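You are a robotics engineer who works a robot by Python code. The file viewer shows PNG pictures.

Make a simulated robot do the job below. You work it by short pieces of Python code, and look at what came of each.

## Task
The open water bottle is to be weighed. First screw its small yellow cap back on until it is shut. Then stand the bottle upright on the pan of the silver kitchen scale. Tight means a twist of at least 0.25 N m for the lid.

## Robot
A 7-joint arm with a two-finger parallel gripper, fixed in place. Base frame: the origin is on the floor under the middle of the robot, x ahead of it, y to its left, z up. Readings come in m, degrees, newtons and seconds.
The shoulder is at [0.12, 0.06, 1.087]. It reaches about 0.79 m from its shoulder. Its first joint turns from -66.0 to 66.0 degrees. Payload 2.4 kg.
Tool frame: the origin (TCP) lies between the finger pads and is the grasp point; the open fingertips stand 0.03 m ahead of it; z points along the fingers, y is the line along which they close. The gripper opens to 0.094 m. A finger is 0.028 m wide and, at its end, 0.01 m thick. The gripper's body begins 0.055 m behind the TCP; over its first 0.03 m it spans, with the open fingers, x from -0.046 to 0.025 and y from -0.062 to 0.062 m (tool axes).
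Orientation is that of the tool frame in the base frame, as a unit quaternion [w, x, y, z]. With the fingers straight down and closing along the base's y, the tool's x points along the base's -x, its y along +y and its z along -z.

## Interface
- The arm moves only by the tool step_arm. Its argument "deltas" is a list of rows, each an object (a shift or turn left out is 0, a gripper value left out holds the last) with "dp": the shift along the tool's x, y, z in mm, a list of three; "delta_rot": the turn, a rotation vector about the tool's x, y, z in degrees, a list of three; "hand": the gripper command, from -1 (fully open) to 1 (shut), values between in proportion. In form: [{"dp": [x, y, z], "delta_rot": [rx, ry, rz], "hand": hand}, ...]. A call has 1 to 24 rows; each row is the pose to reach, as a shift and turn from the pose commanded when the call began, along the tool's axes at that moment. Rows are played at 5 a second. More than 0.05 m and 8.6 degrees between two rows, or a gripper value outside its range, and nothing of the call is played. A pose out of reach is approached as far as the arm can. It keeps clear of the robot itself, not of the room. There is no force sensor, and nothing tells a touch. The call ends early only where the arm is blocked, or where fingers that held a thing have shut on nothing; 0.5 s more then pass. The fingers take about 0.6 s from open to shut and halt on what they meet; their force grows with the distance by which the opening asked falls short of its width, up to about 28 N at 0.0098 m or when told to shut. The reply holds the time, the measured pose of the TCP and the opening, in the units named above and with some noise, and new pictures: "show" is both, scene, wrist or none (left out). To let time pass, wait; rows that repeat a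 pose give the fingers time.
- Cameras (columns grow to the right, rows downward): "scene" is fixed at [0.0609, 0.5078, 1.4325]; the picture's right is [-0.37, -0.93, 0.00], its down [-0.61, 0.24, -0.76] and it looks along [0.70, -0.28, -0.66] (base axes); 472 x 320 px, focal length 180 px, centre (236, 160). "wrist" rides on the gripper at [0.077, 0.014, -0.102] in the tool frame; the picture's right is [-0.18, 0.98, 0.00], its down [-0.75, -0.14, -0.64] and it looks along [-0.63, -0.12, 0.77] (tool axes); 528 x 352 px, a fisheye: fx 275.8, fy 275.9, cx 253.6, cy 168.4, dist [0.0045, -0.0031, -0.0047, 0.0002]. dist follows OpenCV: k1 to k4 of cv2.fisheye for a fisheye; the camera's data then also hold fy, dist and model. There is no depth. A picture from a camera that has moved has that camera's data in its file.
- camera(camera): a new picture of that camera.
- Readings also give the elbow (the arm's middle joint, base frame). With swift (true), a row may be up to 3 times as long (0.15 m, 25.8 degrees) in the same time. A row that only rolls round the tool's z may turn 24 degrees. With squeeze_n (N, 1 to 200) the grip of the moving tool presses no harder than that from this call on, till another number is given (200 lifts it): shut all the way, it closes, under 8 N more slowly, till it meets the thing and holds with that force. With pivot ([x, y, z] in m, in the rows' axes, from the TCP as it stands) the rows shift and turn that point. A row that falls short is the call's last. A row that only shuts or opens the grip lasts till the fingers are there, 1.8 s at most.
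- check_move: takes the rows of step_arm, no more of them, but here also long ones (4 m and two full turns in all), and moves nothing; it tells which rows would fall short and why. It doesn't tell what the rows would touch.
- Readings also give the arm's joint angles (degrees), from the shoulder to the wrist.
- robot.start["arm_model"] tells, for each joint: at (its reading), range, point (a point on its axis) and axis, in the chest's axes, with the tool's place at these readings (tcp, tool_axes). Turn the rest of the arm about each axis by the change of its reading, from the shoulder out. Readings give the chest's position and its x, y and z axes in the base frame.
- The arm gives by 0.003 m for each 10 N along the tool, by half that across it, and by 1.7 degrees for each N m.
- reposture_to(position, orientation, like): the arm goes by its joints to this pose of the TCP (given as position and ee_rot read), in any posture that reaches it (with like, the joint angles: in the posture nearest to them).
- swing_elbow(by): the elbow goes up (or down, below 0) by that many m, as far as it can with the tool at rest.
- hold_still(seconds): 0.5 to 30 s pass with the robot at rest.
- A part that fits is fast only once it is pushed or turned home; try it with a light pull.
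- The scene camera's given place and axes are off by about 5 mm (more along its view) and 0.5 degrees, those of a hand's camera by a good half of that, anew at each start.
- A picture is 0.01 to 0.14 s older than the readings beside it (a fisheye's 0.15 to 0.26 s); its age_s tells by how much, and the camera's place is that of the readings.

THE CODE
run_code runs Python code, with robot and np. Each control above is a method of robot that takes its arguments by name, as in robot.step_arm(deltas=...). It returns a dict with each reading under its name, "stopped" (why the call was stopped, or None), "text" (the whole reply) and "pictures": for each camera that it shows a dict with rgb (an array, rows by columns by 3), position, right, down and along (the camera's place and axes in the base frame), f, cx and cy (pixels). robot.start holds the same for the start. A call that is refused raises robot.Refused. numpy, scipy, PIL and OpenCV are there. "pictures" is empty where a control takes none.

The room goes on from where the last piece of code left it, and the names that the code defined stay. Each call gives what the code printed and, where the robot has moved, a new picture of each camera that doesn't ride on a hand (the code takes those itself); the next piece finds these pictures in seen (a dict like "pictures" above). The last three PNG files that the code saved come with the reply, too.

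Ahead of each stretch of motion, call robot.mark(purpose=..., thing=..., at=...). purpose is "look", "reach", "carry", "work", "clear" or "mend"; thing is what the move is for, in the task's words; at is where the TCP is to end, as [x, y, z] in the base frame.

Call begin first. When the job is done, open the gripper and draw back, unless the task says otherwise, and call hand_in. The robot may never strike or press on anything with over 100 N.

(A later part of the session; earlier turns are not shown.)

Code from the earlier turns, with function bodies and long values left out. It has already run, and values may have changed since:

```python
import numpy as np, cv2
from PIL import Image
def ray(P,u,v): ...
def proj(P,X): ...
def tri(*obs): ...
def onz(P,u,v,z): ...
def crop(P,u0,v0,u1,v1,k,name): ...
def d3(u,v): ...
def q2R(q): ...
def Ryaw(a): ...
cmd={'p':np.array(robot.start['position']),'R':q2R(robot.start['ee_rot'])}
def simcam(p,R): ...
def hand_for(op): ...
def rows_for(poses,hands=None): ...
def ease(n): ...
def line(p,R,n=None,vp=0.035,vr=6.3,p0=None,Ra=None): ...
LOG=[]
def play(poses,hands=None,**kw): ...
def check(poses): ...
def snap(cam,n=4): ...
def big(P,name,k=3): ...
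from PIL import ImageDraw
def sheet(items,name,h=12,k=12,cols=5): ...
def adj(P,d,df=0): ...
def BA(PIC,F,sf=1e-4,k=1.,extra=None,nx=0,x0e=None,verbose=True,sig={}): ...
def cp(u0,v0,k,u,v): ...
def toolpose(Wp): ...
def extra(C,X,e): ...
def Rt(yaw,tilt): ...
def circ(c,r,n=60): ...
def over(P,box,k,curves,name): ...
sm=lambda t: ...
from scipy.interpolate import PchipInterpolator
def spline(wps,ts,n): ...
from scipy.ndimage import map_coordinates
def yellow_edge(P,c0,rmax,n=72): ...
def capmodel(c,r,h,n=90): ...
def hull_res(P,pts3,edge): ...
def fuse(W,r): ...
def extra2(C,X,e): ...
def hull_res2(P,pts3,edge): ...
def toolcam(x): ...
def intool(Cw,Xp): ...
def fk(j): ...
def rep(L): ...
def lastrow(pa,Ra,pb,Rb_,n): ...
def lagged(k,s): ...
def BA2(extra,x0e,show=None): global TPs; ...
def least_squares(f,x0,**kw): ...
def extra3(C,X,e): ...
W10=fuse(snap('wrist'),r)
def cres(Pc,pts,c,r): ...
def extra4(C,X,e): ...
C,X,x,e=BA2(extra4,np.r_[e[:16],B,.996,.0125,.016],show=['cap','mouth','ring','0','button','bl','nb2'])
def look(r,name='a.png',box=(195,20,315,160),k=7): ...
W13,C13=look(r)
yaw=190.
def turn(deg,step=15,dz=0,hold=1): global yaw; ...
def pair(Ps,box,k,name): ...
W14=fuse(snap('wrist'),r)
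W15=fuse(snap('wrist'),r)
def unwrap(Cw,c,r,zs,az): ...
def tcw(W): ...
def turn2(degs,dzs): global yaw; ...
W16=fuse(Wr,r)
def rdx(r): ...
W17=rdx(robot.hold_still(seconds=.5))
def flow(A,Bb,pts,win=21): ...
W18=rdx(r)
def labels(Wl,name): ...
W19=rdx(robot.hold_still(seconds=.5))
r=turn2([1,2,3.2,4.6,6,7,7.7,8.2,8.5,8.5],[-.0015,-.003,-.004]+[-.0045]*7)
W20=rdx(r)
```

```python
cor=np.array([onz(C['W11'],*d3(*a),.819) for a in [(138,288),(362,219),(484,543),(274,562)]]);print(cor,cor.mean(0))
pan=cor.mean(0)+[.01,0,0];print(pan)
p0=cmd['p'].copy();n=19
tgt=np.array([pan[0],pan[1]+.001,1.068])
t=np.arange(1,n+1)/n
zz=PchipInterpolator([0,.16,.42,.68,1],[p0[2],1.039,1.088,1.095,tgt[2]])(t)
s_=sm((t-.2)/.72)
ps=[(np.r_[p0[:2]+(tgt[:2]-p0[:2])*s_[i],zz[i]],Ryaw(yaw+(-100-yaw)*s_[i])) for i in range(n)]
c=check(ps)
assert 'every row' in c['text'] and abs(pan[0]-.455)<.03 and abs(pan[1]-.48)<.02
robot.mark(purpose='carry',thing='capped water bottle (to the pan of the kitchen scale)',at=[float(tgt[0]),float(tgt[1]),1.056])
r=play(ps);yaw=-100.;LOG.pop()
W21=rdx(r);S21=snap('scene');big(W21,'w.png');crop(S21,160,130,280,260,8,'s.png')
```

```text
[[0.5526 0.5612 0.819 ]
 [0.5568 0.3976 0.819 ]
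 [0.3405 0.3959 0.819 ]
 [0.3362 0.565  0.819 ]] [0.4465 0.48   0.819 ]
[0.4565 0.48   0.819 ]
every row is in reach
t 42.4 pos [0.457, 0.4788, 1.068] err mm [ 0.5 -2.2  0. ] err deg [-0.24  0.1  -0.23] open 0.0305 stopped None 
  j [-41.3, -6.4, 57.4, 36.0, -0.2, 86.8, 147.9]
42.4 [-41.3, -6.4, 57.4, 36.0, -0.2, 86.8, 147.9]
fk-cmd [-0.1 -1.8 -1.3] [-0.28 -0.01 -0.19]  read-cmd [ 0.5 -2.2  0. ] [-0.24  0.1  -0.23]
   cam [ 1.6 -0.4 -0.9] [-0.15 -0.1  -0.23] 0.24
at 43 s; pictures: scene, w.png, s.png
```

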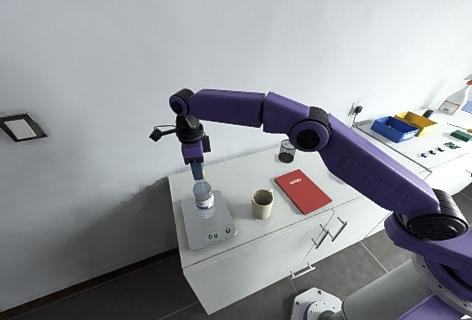

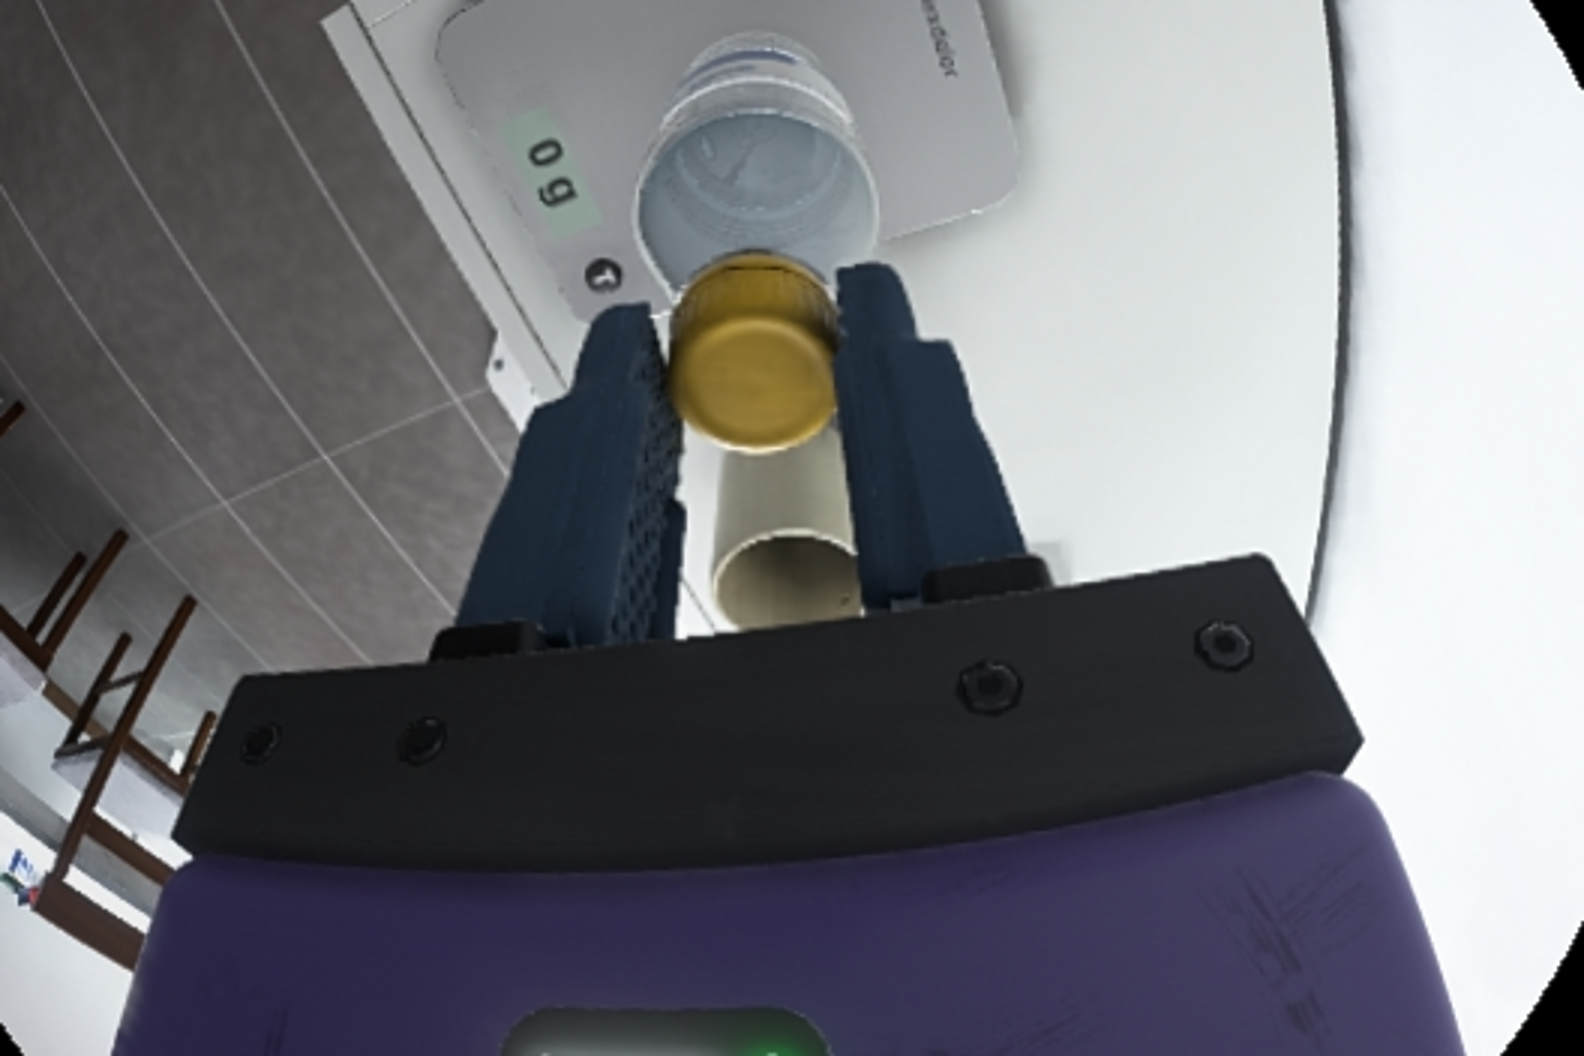

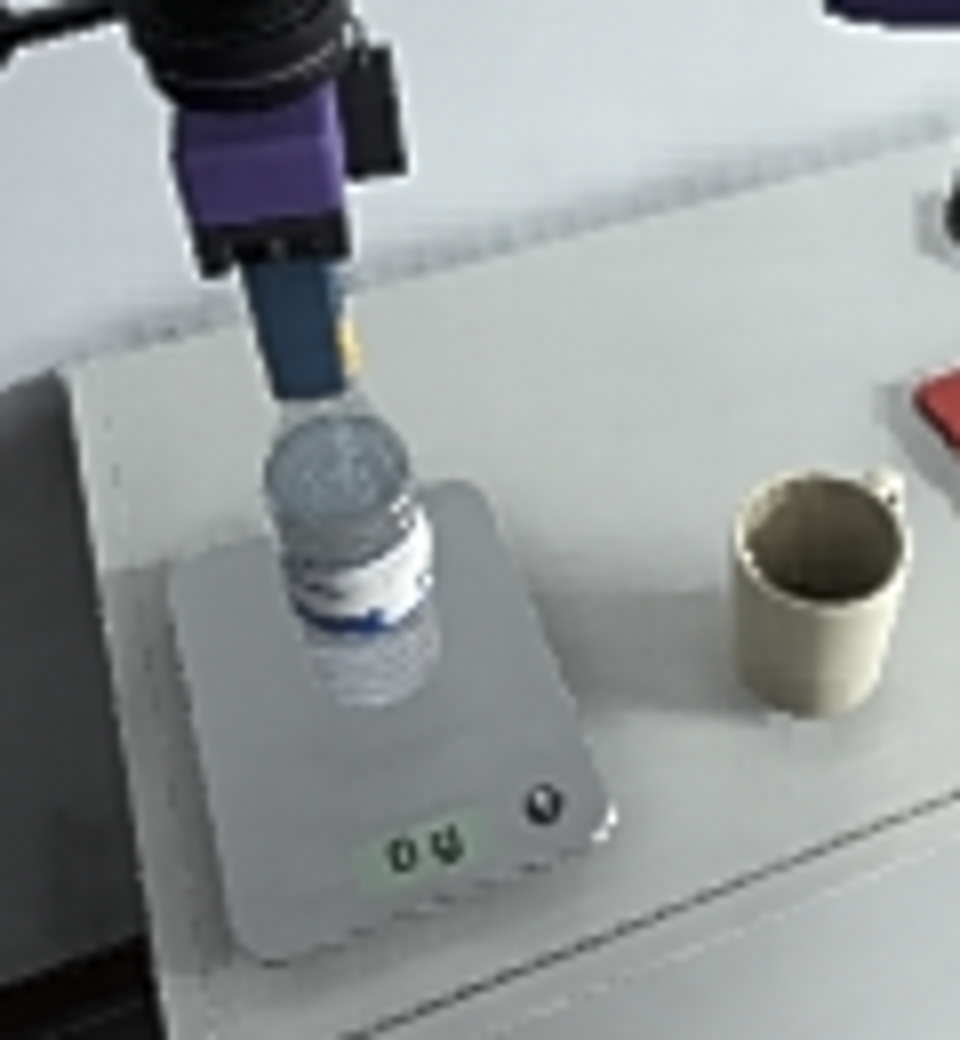

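```python
labels([W15,W19,W20,W21],'b.png');pair([W15,W21],(195,0,315,160),6,'a.png')
```

```text
at 43 s; pictures: b.png, a.png
```

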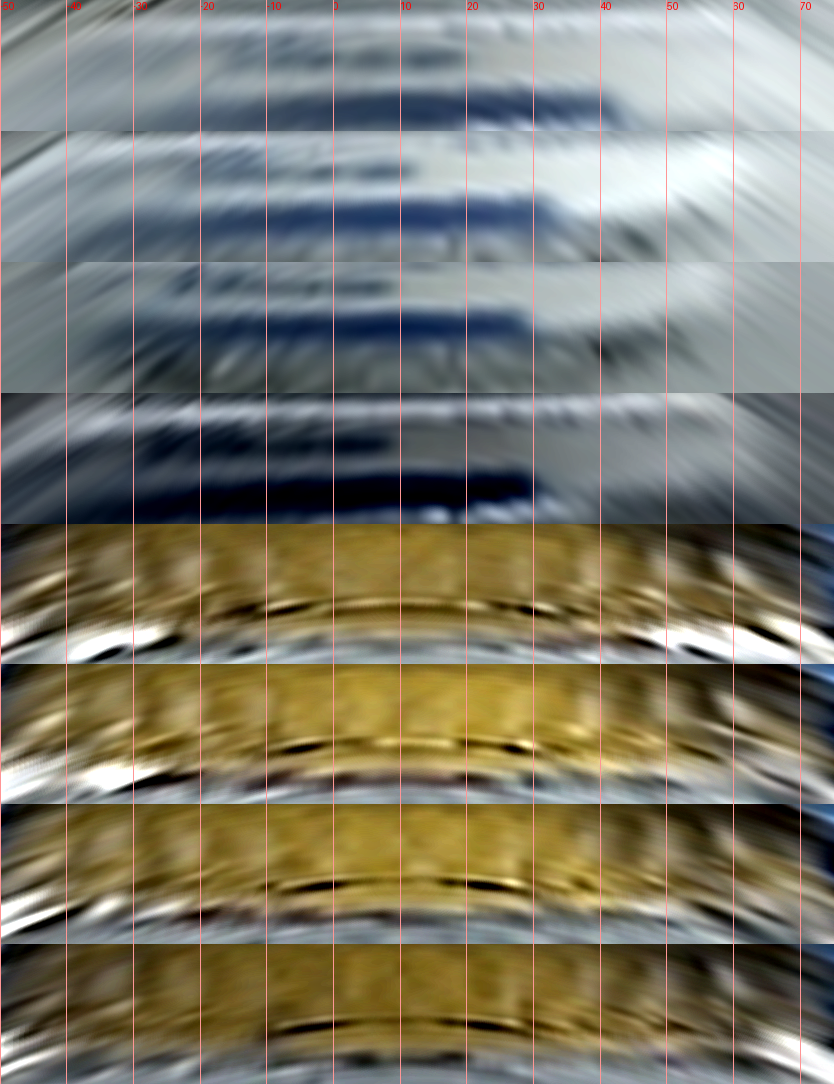

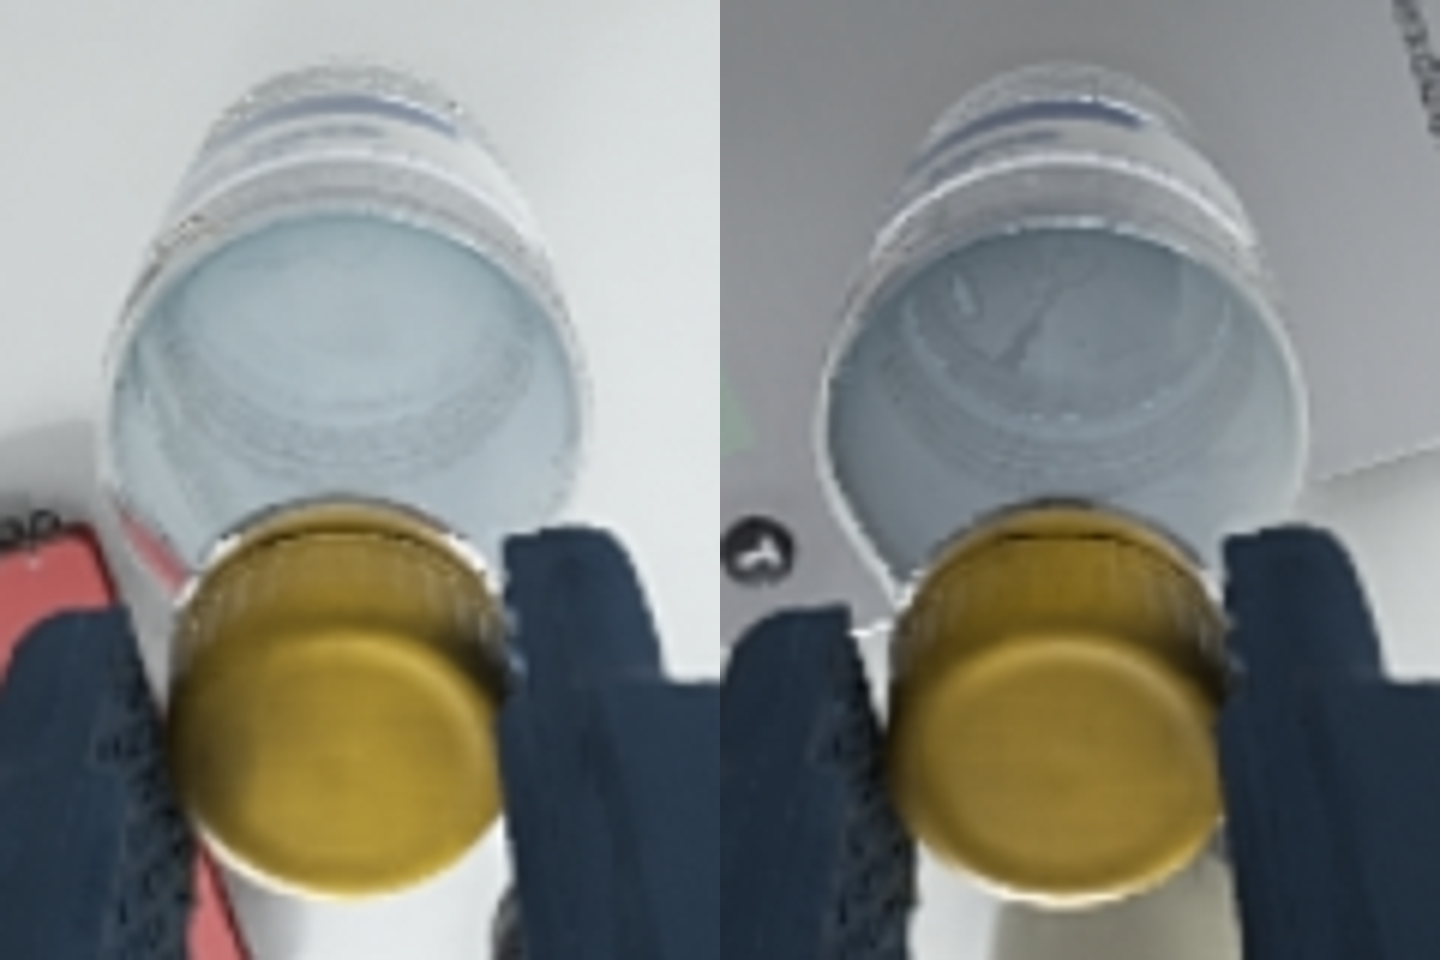

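```python
az=np.arange(-35,62,.25)
for n_,W in dict(W10=W10,W13=W13,W14=W14,W15=W15,W16=W16,W17=W17,W18=W18,W19=W19,W20=W20,W21=W21).items():
    im=W['rgb'].astype(float)
    # far edge of the cap: yellow = green minus blue
    Y=(im[...,1]-im[...,2]);vs=np.arange(143,156,.02);es=[]
    for u in np.arange(246,259):
        v=map_coordinates(Y,[vs,u+0*vs],order=3);th=(v[:150].mean()+v[-100:].mean())/2;es.append(vs[np.where(v>th)[0][-1]])
    g=unwrap(tcw(W),[.0006,0],.0155,np.arange(.023,.029,.0002),az).astype(float).mean((0,2));g-=cv2.GaussianBlur(g[None],(0,0),sigmaX=22)[0]
    ph=[]
    for a0 in(-20,12,45):
        w_=np.exp(-((az-a0)/11)**2);z=(g*w_*np.exp(2j*np.pi*az/10.9)).sum();ph.append((round(np.angle(z)/2/np.pi*10.9,2),round(abs(z))))
    print(n_,round(np.mean(es),2),ph)
```

```text
W10 148.33 [(np.float64(5.4), 74), (np.float64(-0.03), 47), (np.float64(0.33), 112)]
W13 149.55 [(np.float64(0.03), 138), (np.float64(-5.12), 33), (np.float64(-4.39), 235)]
W14 148.34 [(np.float64(0.1), 126), (np.float64(0.54), 356), (np.float64(1.14), 556)]
W15 149.19 [(np.float64(0.65), 214), (np.float64(5.18), 50), (np.float64(-4.57), 244)]
W16 148.35 [(np.float64(0.32), 154), (np.float64(-5.29), 73), (np.float64(-4.7), 245)]
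W17 148.47 [(np.float64(0.27), 151), (np.float64(-5.23), 77), (np.float64(-4.61), 240)]
W18 150.31 [(np.float64(-0.06), 189), (np.float64(5.07), 67), (np.float64(-4.77), 260)]
W19 150.28 [(np.float64(-0.03), 206), (np.float64(5.08), 89), (np.float64(-4.68), 248)]
W20 151.01 [(np.float64(-0.16), 170), (np.float64(2.97), 39), (np.float64(-5.31), 205)]
W21 148.82 [(np.float64(-0.71), 101), (np.float64(4.04), 26), (np.float64(4.92), 174)]
at 43 s; pictures: none, as the robot has not moved
```

```python
ps=line([tgt[0],tgt[1],1.0552],cmd['R'],n=4);ps.append(ps[-1])
r=play(ps);LOG.pop()
W22=rdx(r);big(W22,'w.png',2)
```

```text
t 43.6 pos [0.4567, 0.4797, 1.0557] err mm [ 0.2 -1.3  0.5] err deg [-0.16  0.01 -0.23] open 0.0305 stopped None 
  j [-41.1, -6.8, 57.3, 38.7, -0.2, 84.1, 148.1]
43.6 [-41.1, -6.8, 57.3, 38.7, -0.2, 84.1, 148.1]
fk-cmd [-1.  -0.7 -0.3] [-0.2  -0.08 -0.18]  read-cmd [ 0.2 -1.3  0.5] [-0.16  0.01 -0.23]
   cam [ 0.3  1.1 -0.2] [-0.2  -0.16 -0.13] 0.246
at 44 s; pictures: scene, w.png
```

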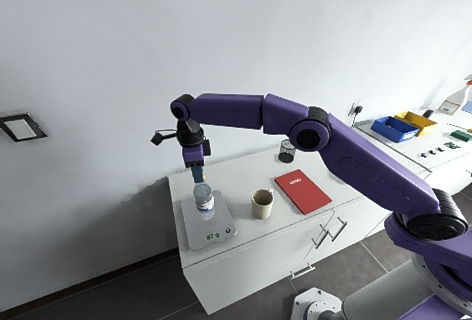

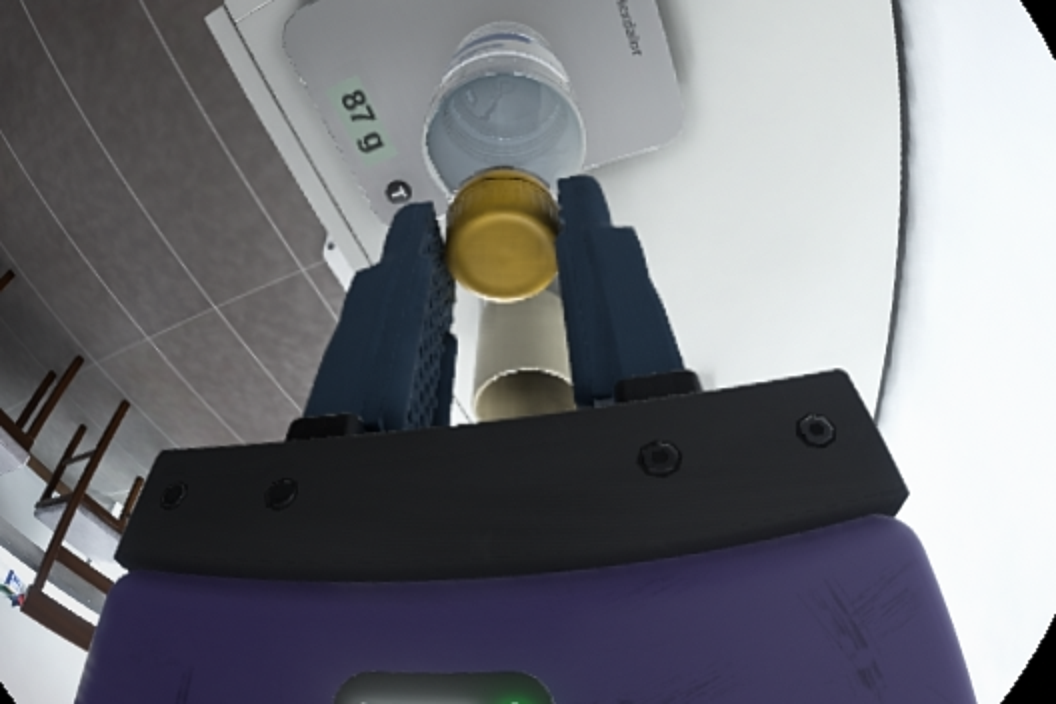

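```python
p0=cmd['p']-[0,0,.0008];Rr=cmd['R'];end=np.array([.405,.39,1.17])
P=spline([p0,p0+[-.002,-.002,.028],p0+[-.025,-.04,.08],end],[0,.3,.65,1],7)
ps=[(p0,Rr)]*3+[(p,Rr) for p in P]
c=check(ps);assert 'every row' in c['text']
robot.mark(purpose='clear',thing='capped water bottle on the kitchen scale',at=end.tolist())
r=play(ps,[None,hand_for(.038),hand_for(.06),hand_for(.08)]+[-1]*6)
W23=snap('wrist');S23=snap('scene');big(W23,'w.png',2);crop(S23,165,140,305,265,8,'s.png')
```

```text
every row is in reach
t 46.7 pos [0.4058, 0.3884, 1.1693] err mm [ 0.8 -1.6 -0.7] err deg [-0.01 -0.16 -0.14] open 0.0935 stopped None 
  j [-33.0, -14.3, 28.2, 66.8, -0.2, 84.9, 147.5]
at 47 s; pictures: scene, w.png, s.png
```

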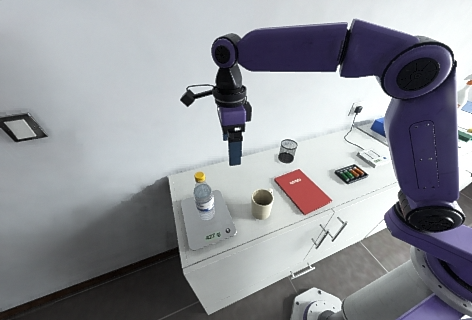

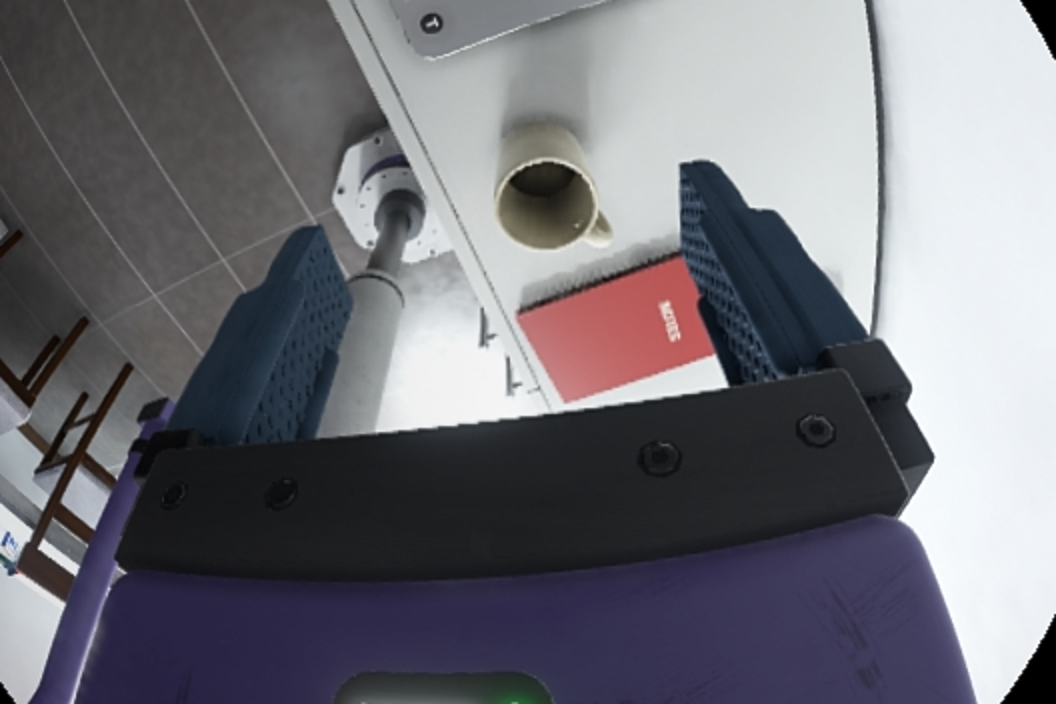

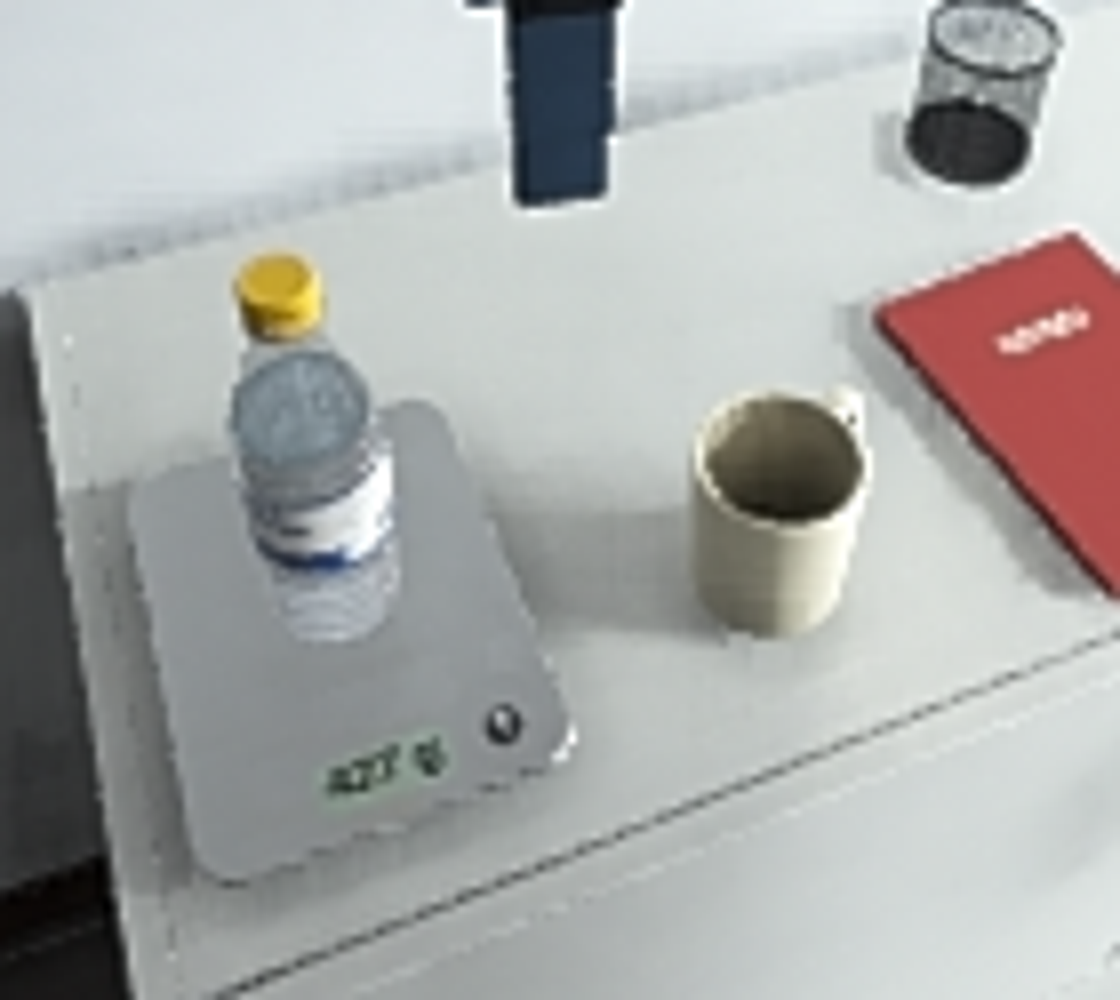

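Request:
hand_in()

```text
Handed in.
```

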